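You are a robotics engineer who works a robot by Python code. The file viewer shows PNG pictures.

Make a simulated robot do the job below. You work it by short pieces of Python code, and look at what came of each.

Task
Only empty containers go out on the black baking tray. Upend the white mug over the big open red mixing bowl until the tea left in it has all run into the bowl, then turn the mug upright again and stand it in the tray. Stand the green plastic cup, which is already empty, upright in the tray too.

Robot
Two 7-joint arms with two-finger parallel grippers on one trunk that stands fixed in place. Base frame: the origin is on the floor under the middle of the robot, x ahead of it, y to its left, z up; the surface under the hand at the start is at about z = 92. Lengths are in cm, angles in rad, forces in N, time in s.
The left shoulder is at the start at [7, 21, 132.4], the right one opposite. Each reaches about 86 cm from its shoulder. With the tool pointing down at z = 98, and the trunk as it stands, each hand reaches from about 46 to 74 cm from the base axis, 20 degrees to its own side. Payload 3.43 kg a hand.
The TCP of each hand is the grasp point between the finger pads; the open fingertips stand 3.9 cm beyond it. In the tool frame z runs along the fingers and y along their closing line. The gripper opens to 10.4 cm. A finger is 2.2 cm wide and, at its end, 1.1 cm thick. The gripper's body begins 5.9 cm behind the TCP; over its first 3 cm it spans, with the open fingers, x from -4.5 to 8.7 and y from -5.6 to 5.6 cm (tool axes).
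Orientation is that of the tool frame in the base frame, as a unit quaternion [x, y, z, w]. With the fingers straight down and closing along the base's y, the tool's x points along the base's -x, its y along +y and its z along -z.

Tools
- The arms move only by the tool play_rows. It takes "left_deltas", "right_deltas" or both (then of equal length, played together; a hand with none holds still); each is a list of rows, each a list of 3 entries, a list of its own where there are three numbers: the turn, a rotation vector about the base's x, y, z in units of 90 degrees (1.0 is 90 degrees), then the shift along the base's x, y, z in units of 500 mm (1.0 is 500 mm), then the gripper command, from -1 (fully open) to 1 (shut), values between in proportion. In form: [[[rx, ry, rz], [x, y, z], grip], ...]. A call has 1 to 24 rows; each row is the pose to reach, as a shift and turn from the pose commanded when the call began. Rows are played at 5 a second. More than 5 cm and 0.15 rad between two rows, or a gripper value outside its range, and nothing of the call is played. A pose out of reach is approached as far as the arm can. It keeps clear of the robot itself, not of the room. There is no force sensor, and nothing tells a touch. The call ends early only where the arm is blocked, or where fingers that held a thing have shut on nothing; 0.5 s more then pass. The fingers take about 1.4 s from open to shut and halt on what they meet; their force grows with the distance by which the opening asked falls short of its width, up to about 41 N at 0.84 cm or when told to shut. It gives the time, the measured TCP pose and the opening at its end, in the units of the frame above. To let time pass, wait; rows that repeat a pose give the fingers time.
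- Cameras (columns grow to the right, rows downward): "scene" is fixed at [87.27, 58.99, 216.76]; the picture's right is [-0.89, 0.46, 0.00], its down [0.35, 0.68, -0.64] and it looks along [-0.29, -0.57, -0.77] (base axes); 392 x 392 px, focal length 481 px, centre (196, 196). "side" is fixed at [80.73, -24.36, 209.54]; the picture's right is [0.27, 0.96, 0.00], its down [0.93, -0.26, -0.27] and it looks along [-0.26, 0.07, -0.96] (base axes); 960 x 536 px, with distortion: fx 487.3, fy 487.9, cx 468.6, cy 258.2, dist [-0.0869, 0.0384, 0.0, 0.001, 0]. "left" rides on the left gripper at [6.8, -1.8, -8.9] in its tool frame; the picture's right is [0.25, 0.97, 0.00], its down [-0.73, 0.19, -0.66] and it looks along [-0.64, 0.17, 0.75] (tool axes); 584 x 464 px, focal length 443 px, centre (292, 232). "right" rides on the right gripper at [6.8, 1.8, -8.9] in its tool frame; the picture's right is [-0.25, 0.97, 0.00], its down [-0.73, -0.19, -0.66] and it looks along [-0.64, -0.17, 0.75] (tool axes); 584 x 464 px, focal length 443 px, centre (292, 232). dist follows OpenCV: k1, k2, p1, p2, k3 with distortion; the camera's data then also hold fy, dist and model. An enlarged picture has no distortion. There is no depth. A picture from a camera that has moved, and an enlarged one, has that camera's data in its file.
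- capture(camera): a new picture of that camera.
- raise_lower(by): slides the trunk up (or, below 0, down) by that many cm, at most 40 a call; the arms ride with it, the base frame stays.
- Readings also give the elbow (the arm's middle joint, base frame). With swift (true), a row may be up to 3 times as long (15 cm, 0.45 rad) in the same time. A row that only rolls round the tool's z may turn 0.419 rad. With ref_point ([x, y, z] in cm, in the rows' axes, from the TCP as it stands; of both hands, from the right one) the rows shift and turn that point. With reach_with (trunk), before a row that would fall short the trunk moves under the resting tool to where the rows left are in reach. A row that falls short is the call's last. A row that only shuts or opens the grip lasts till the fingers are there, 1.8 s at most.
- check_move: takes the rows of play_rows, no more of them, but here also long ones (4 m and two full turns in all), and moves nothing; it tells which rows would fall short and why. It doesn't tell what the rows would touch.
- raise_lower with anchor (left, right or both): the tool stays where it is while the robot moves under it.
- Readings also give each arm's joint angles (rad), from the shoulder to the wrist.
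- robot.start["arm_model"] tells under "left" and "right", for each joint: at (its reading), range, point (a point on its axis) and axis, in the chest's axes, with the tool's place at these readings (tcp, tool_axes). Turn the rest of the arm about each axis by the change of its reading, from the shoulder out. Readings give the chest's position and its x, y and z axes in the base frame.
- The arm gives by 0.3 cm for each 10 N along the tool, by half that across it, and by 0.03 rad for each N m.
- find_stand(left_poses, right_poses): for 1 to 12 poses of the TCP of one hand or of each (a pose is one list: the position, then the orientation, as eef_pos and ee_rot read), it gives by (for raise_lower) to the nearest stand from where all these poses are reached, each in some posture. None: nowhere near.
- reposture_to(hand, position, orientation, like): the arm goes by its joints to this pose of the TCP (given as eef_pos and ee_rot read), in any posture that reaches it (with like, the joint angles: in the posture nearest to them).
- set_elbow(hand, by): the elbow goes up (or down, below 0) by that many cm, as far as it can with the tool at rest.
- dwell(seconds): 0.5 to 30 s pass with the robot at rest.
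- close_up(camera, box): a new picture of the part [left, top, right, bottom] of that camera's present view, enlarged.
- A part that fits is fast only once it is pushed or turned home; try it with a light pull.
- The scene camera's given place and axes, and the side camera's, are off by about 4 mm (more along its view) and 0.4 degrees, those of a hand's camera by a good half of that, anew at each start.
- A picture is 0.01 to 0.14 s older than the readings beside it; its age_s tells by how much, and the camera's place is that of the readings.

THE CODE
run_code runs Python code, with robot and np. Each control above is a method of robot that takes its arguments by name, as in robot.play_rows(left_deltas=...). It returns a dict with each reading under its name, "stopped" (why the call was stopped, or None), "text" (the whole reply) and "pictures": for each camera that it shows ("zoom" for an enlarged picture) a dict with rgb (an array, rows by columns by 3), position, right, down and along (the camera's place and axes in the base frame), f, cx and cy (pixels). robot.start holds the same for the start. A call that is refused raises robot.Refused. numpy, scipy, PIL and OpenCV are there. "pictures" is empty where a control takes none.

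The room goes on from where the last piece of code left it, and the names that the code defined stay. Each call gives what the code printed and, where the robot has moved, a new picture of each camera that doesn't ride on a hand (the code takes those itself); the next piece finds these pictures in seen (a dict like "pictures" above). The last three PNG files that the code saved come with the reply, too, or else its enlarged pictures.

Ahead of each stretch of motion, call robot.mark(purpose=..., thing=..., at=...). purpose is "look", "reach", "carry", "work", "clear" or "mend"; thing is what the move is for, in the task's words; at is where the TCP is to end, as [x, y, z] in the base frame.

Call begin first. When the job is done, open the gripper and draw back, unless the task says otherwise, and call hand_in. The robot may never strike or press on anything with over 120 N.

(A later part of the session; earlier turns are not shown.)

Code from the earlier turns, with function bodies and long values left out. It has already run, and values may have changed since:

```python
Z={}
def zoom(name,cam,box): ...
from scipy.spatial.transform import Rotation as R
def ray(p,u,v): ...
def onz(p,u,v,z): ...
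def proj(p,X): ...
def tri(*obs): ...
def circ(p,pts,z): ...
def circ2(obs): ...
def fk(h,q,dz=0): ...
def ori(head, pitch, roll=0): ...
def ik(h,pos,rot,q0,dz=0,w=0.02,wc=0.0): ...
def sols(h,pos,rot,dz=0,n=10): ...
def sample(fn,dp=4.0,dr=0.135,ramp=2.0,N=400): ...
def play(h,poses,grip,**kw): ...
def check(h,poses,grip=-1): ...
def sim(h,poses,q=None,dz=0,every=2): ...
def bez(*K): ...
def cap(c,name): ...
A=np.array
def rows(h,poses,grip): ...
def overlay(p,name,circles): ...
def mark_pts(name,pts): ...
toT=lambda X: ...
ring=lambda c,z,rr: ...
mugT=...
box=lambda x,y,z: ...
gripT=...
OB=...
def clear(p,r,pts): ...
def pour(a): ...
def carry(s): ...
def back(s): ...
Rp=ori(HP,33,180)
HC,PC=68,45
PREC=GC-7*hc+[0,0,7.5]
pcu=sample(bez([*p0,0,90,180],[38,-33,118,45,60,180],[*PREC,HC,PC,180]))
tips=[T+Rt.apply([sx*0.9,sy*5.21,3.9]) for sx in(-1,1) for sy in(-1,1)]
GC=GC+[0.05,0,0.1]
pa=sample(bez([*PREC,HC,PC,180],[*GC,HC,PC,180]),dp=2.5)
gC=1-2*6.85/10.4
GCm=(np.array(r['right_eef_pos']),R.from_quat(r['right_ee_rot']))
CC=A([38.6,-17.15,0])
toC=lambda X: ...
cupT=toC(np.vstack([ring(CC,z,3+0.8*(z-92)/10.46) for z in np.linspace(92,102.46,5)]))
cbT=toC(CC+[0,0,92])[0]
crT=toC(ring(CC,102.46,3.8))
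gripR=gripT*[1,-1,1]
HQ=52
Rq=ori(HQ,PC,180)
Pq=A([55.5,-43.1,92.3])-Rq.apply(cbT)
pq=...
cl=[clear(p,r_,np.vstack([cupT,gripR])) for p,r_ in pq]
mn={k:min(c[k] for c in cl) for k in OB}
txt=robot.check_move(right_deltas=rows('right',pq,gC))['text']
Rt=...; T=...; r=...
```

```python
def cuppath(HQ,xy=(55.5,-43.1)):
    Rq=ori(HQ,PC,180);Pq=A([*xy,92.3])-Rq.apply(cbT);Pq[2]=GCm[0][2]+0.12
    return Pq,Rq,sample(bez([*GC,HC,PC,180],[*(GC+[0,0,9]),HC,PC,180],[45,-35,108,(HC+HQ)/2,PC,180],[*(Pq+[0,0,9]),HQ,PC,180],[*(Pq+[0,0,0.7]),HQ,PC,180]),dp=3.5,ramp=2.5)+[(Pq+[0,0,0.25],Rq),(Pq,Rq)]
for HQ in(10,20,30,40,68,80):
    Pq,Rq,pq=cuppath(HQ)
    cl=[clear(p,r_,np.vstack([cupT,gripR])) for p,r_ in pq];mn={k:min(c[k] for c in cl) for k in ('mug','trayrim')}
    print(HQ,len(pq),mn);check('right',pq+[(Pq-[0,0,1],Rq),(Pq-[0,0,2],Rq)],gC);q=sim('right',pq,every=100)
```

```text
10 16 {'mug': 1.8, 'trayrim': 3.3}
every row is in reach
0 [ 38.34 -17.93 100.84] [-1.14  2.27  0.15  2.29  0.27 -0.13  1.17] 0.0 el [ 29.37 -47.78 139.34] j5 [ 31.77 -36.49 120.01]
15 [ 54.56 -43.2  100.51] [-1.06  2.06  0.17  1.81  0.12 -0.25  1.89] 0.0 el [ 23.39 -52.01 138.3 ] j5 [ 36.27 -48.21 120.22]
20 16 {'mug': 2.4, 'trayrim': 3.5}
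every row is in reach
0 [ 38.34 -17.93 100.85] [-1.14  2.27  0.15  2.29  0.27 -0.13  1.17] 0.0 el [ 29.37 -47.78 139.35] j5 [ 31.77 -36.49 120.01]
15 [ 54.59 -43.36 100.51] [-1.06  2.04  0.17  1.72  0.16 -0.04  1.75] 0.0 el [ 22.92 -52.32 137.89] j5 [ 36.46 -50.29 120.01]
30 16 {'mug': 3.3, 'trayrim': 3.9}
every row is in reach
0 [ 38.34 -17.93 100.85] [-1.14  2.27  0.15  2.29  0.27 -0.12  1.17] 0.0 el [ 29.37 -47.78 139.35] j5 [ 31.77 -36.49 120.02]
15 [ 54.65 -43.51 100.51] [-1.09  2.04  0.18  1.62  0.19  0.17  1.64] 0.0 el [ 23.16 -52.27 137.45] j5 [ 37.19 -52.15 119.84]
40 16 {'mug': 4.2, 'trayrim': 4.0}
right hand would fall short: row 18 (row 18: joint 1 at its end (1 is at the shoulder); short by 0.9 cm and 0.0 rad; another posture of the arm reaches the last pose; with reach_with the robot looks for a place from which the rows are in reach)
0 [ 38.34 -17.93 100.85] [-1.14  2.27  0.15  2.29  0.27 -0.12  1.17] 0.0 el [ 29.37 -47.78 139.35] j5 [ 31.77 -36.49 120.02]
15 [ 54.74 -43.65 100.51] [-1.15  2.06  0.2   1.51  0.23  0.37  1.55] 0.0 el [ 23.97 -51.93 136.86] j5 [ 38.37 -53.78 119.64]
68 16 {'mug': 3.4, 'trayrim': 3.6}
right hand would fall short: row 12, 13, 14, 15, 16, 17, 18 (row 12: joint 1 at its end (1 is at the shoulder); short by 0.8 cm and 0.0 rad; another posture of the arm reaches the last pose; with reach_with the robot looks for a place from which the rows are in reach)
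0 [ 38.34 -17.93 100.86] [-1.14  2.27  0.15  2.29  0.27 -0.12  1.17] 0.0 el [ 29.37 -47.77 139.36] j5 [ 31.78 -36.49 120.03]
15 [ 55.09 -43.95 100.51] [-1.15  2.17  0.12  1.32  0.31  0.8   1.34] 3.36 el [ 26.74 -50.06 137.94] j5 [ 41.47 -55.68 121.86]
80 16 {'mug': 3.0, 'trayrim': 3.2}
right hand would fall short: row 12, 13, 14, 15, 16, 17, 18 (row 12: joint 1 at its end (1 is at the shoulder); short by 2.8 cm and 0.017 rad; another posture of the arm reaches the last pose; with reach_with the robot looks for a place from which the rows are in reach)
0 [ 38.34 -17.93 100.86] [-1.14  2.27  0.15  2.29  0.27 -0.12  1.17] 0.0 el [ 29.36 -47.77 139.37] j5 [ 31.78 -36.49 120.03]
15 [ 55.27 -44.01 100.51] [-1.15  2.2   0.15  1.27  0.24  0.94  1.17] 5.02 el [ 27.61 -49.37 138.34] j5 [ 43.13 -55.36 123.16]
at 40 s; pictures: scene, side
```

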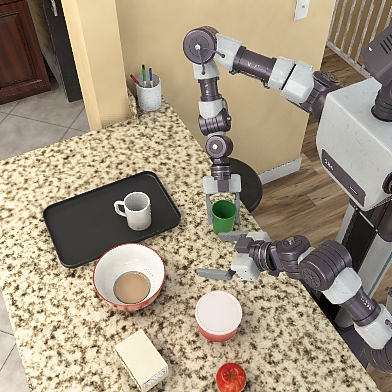

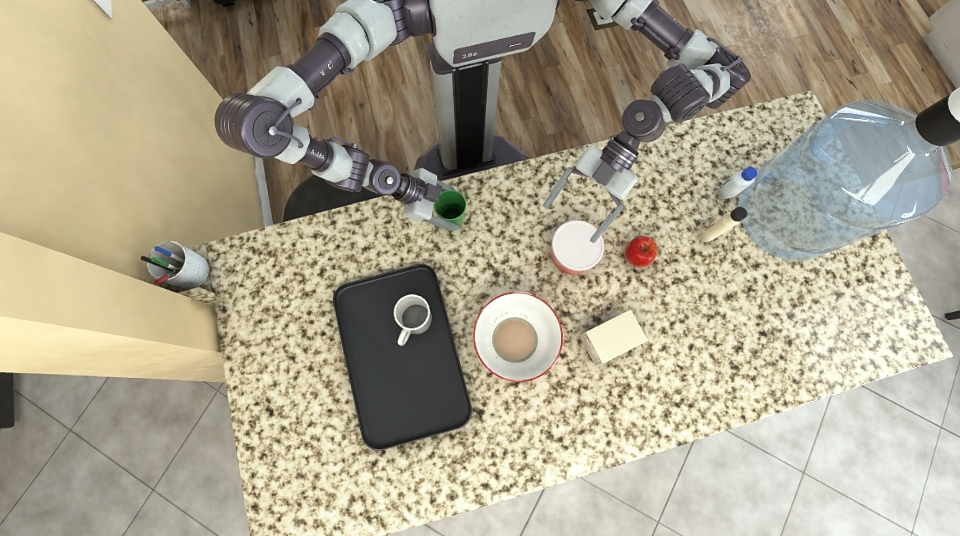

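```python
HQ=30;Pq,Rq,pq=cuppath(HQ)
robot.mark(purpose='carry',thing='green plastic cup',at=Pq.tolist())
r=play('right',pq,gC)
T=np.array(r['right_eef_pos']);Rt=R.from_quat(r['right_ee_rot']);print('base',Rt.apply(cbT)+T)
zoom('s11','side',[320,255,440,355]);zoom('c11','scene',[95,150,185,240]);p=cap('right','r3')
mark_pts('s11',(Rt.apply(crT)+T)[::6])
```

```text
t: 43.5
left_eef_pos: [52.57, 6.15, 119.95]
left_ee_rot: [0.401, 0.782, -0.219, 0.425]
left_grip_width: 10.4
left_joint angles: [1.164, 0.74, -0.805, 2.169, -1.169, -0.298, 1.78]
left_elbow: [33.25, 43.4, 123.39]
right_eef_pos: [54.65, -43.58, 100.82]
right_ee_rot: [-0.242, 0.89, 0.101, 0.373]
right_grip_width: 7.36
right_joint angles: [-1.058, 2.07, 0.093, 1.641, 0.262, 0.155, 1.663]
right_elbow: [23.85, -52.09, 138.15]
right joints allow a turn about the tool's z of: [1.396, -4.887]
trunk travel left (down, up): [-81.9, 12.1]
chest position: [0.4, -0.09, 132.53]
chest axes: [[1.0, 0.0, -0.0031], [0.0, 1.0, 0.0006], [0.0031, -0.0006, 1.0]]
err [-0.   -0.07  0.31] [ 0.   -0.01  0.01]
base [ 55.56 -43.13  92.44]
s11 (538, 960, 3) {'position': array([ 80.73, -24.36, 209.54]), 'right': array([0.27, 0.96, 0.  ]), 'down': array([ 0.93, -0.26, -0.27]), 'along': array([-0.26,  0.07, -0.96]), 'f': 2592.7, 'cx': 956.4, 'cy': 17.2, 'age_s': 0.052}
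c11 (392, 392, 3) {'position': array([ 87.27,  58.99, 216.76]), 'right': array([-0.89,  0.46,  0.  ]), 'down': array([ 0.35,  0.68, -0.64]), 'along': array([-0.29, -0.57, -0.77]), 'f': 2096.8, 'cx': 439.9, 'cy': 200.4, 'age_s': 0.093}
[[319.65 333.54]
 [390.11 333.  ]
 [442.26 283.28]
 [445.52 214.37]
 [398.84 166.62]
 [329.62 167.15]
 [277.54 215.66]
 [273.04 284.57]]
at 43 s; pictures: scene, side, c11.png, r3.png, s11.png
```

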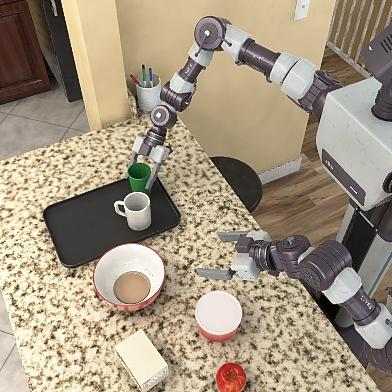

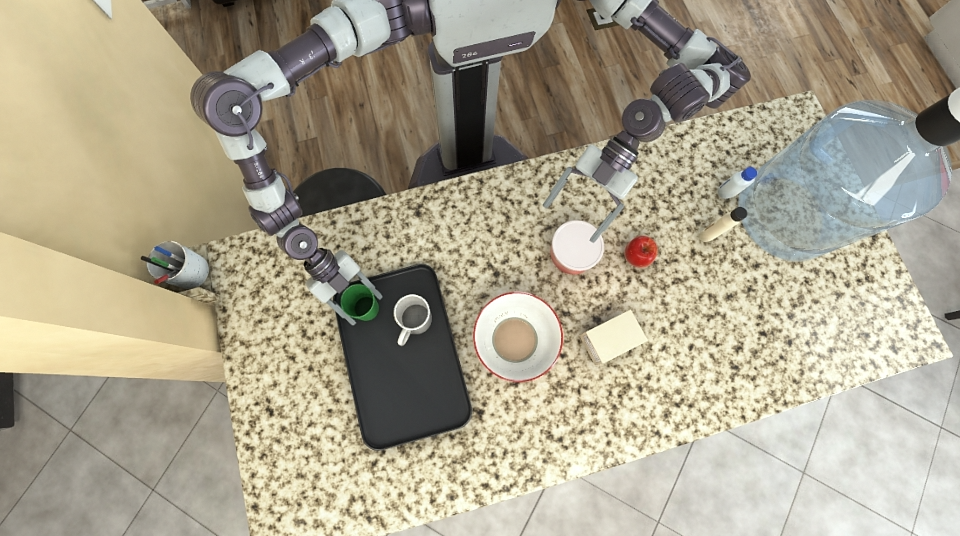

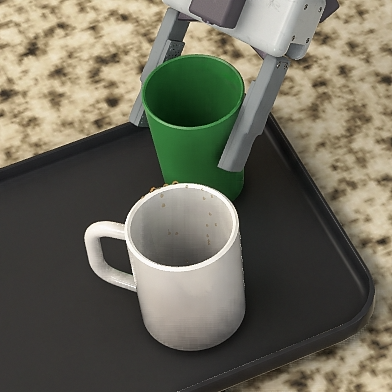

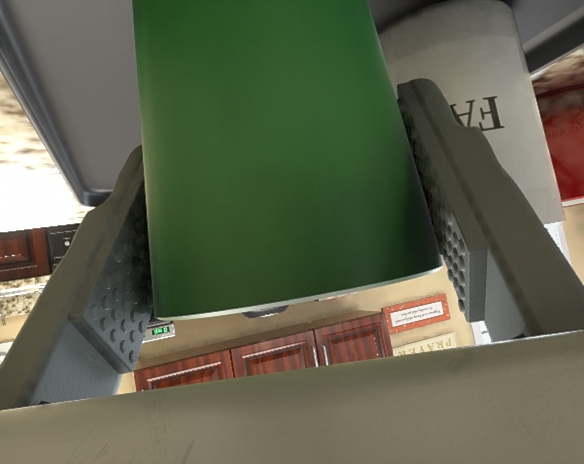

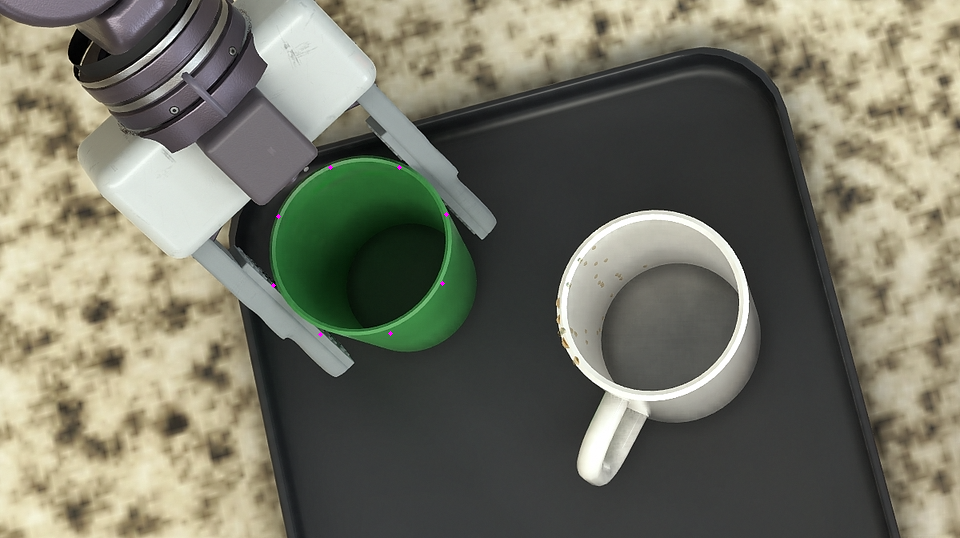

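```python
zq=Rq.apply([0,0,1]);RR=Pq-12*zq+[0,0,9]
pr=sample(bez([*Pq,HQ,PC,180],[*(Pq-10*zq),HQ,PC,180],[*RR,HQ,PC,180]),dp=4,ramp=2.5)
txt=robot.check_move(right_deltas=rows('right',pr,-1))['text'];print(txt)
if 'every row' in txt:
    robot.mark(purpose='clear',thing='green plastic cup',at=RR.tolist())
    r=play('right',[(Pq,Rq)]+pr,-1)
    zoom('s12','side',[320,255,440,355]);zoom('c12','scene',[70,155,230,315]);zoom('s13','side',[420,200,670,420])
```

```text
every row is in reach
t: 46.4
left_eef_pos: [52.63, 6.09, 119.94]
left_ee_rot: [0.4, 0.783, -0.217, 0.424]
left_grip_width: 10.4
left_joint angles: [1.166, 0.74, -0.805, 2.168, -1.169, -0.295, 1.782]
left_elbow: [33.37, 43.0, 123.39]
right_eef_pos: [47.19, -47.81, 118.05]
right_ee_rot: [-0.238, 0.893, 0.096, 0.369]
right_grip_width: 10.33
right_joint angles: [-0.11, 2.189, -0.588, 1.885, 0.131, 0.398, 1.728]
right_elbow: [11.61, -50.96, 151.01]
right joints allow a turn about the tool's z of: [1.396, -4.887]
trunk travel left (down, up): [-81.9, 12.1]
chest position: [0.38, -0.23, 132.33]
chest axes: [[1.0, -0.0001, -0.0032], [0.0001, 1.0, 0.0011], [0.0032, -0.0011, 1.0]]
err [-0.11 -0.06  0.05] [-0.01  0.   -0.  ]
s12 (538, 960, 3) {'position': array([ 80.73, -24.36, 209.54]), 'right': array([0.27, 0.96, 0.  ]), 'down': array([ 0.93, -0.26, -0.27]), 'along': array([-0.26,  0.07, -0.96]), 'f': 2592.7, 'cx': 956.4, 'cy': 17.2, 'age_s': 0.091}
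c12 (392, 392, 3) {'position': array([ 87.27,  58.99, 216.76]), 'right': array([-0.89,  0.46,  0.  ]), 'down': array([ 0.35,  0.68, -0.64]), 'along': array([-0.29, -0.57, -0.77]), 'f': 1179.5, 'cx': 308.7, 'cy': 100.4, 'age_s': 0.066}
s13 (538, 960, 3) {'position': array([ 80.73, -24.36, 209.54]), 'right': array([0.27, 0.96, 0.  ]), 'down': array([ 0.93, -0.26, -0.27]), 'along': array([-0.26,  0.07, -0.96]), 'f': 1169.1, 'cx': 292.1, 'cy': 141.4, 'age_s': 0.091}
at 46 s; pictures: scene, side, s12.png, c12.png, s13.png
```

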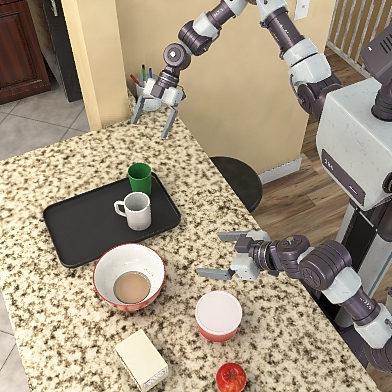

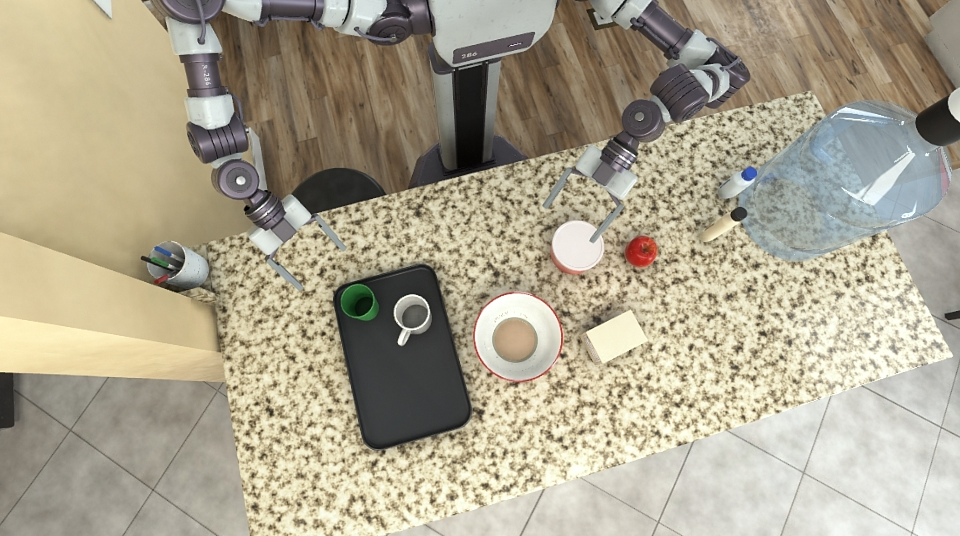

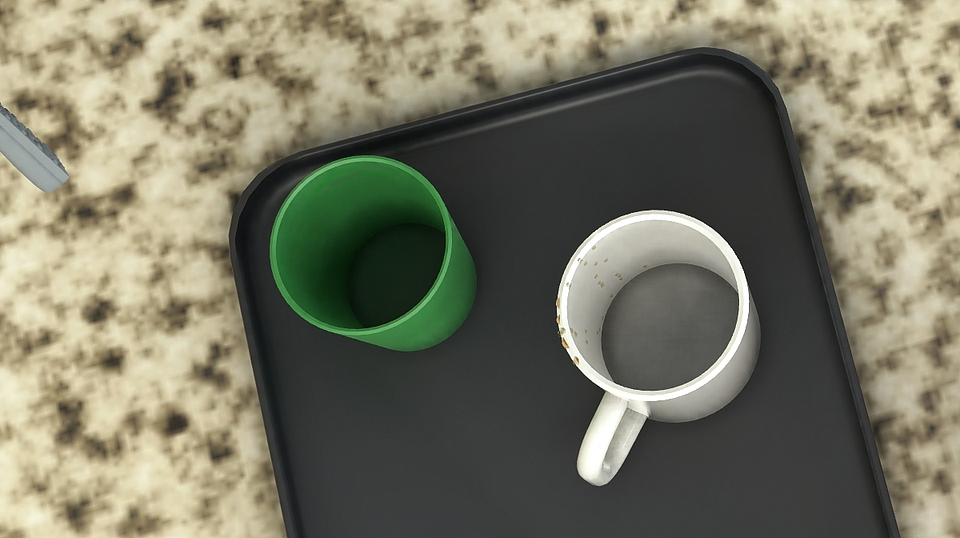

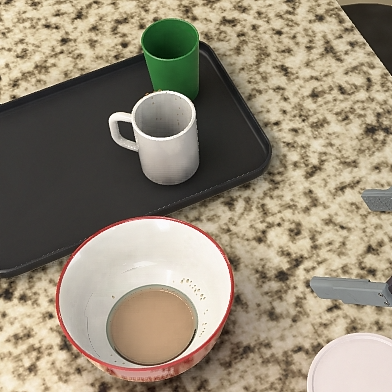

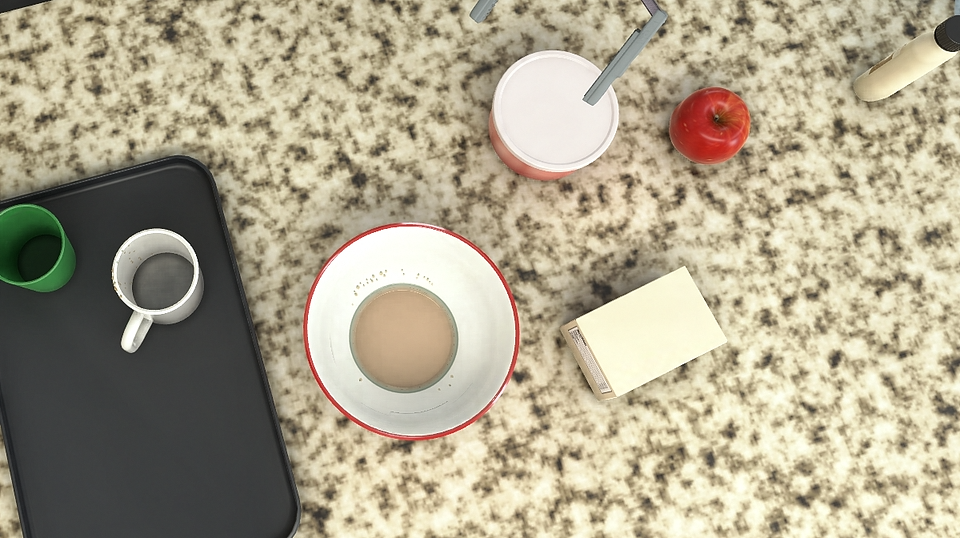

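Request:
hand_in()

```text
Handed in.
```

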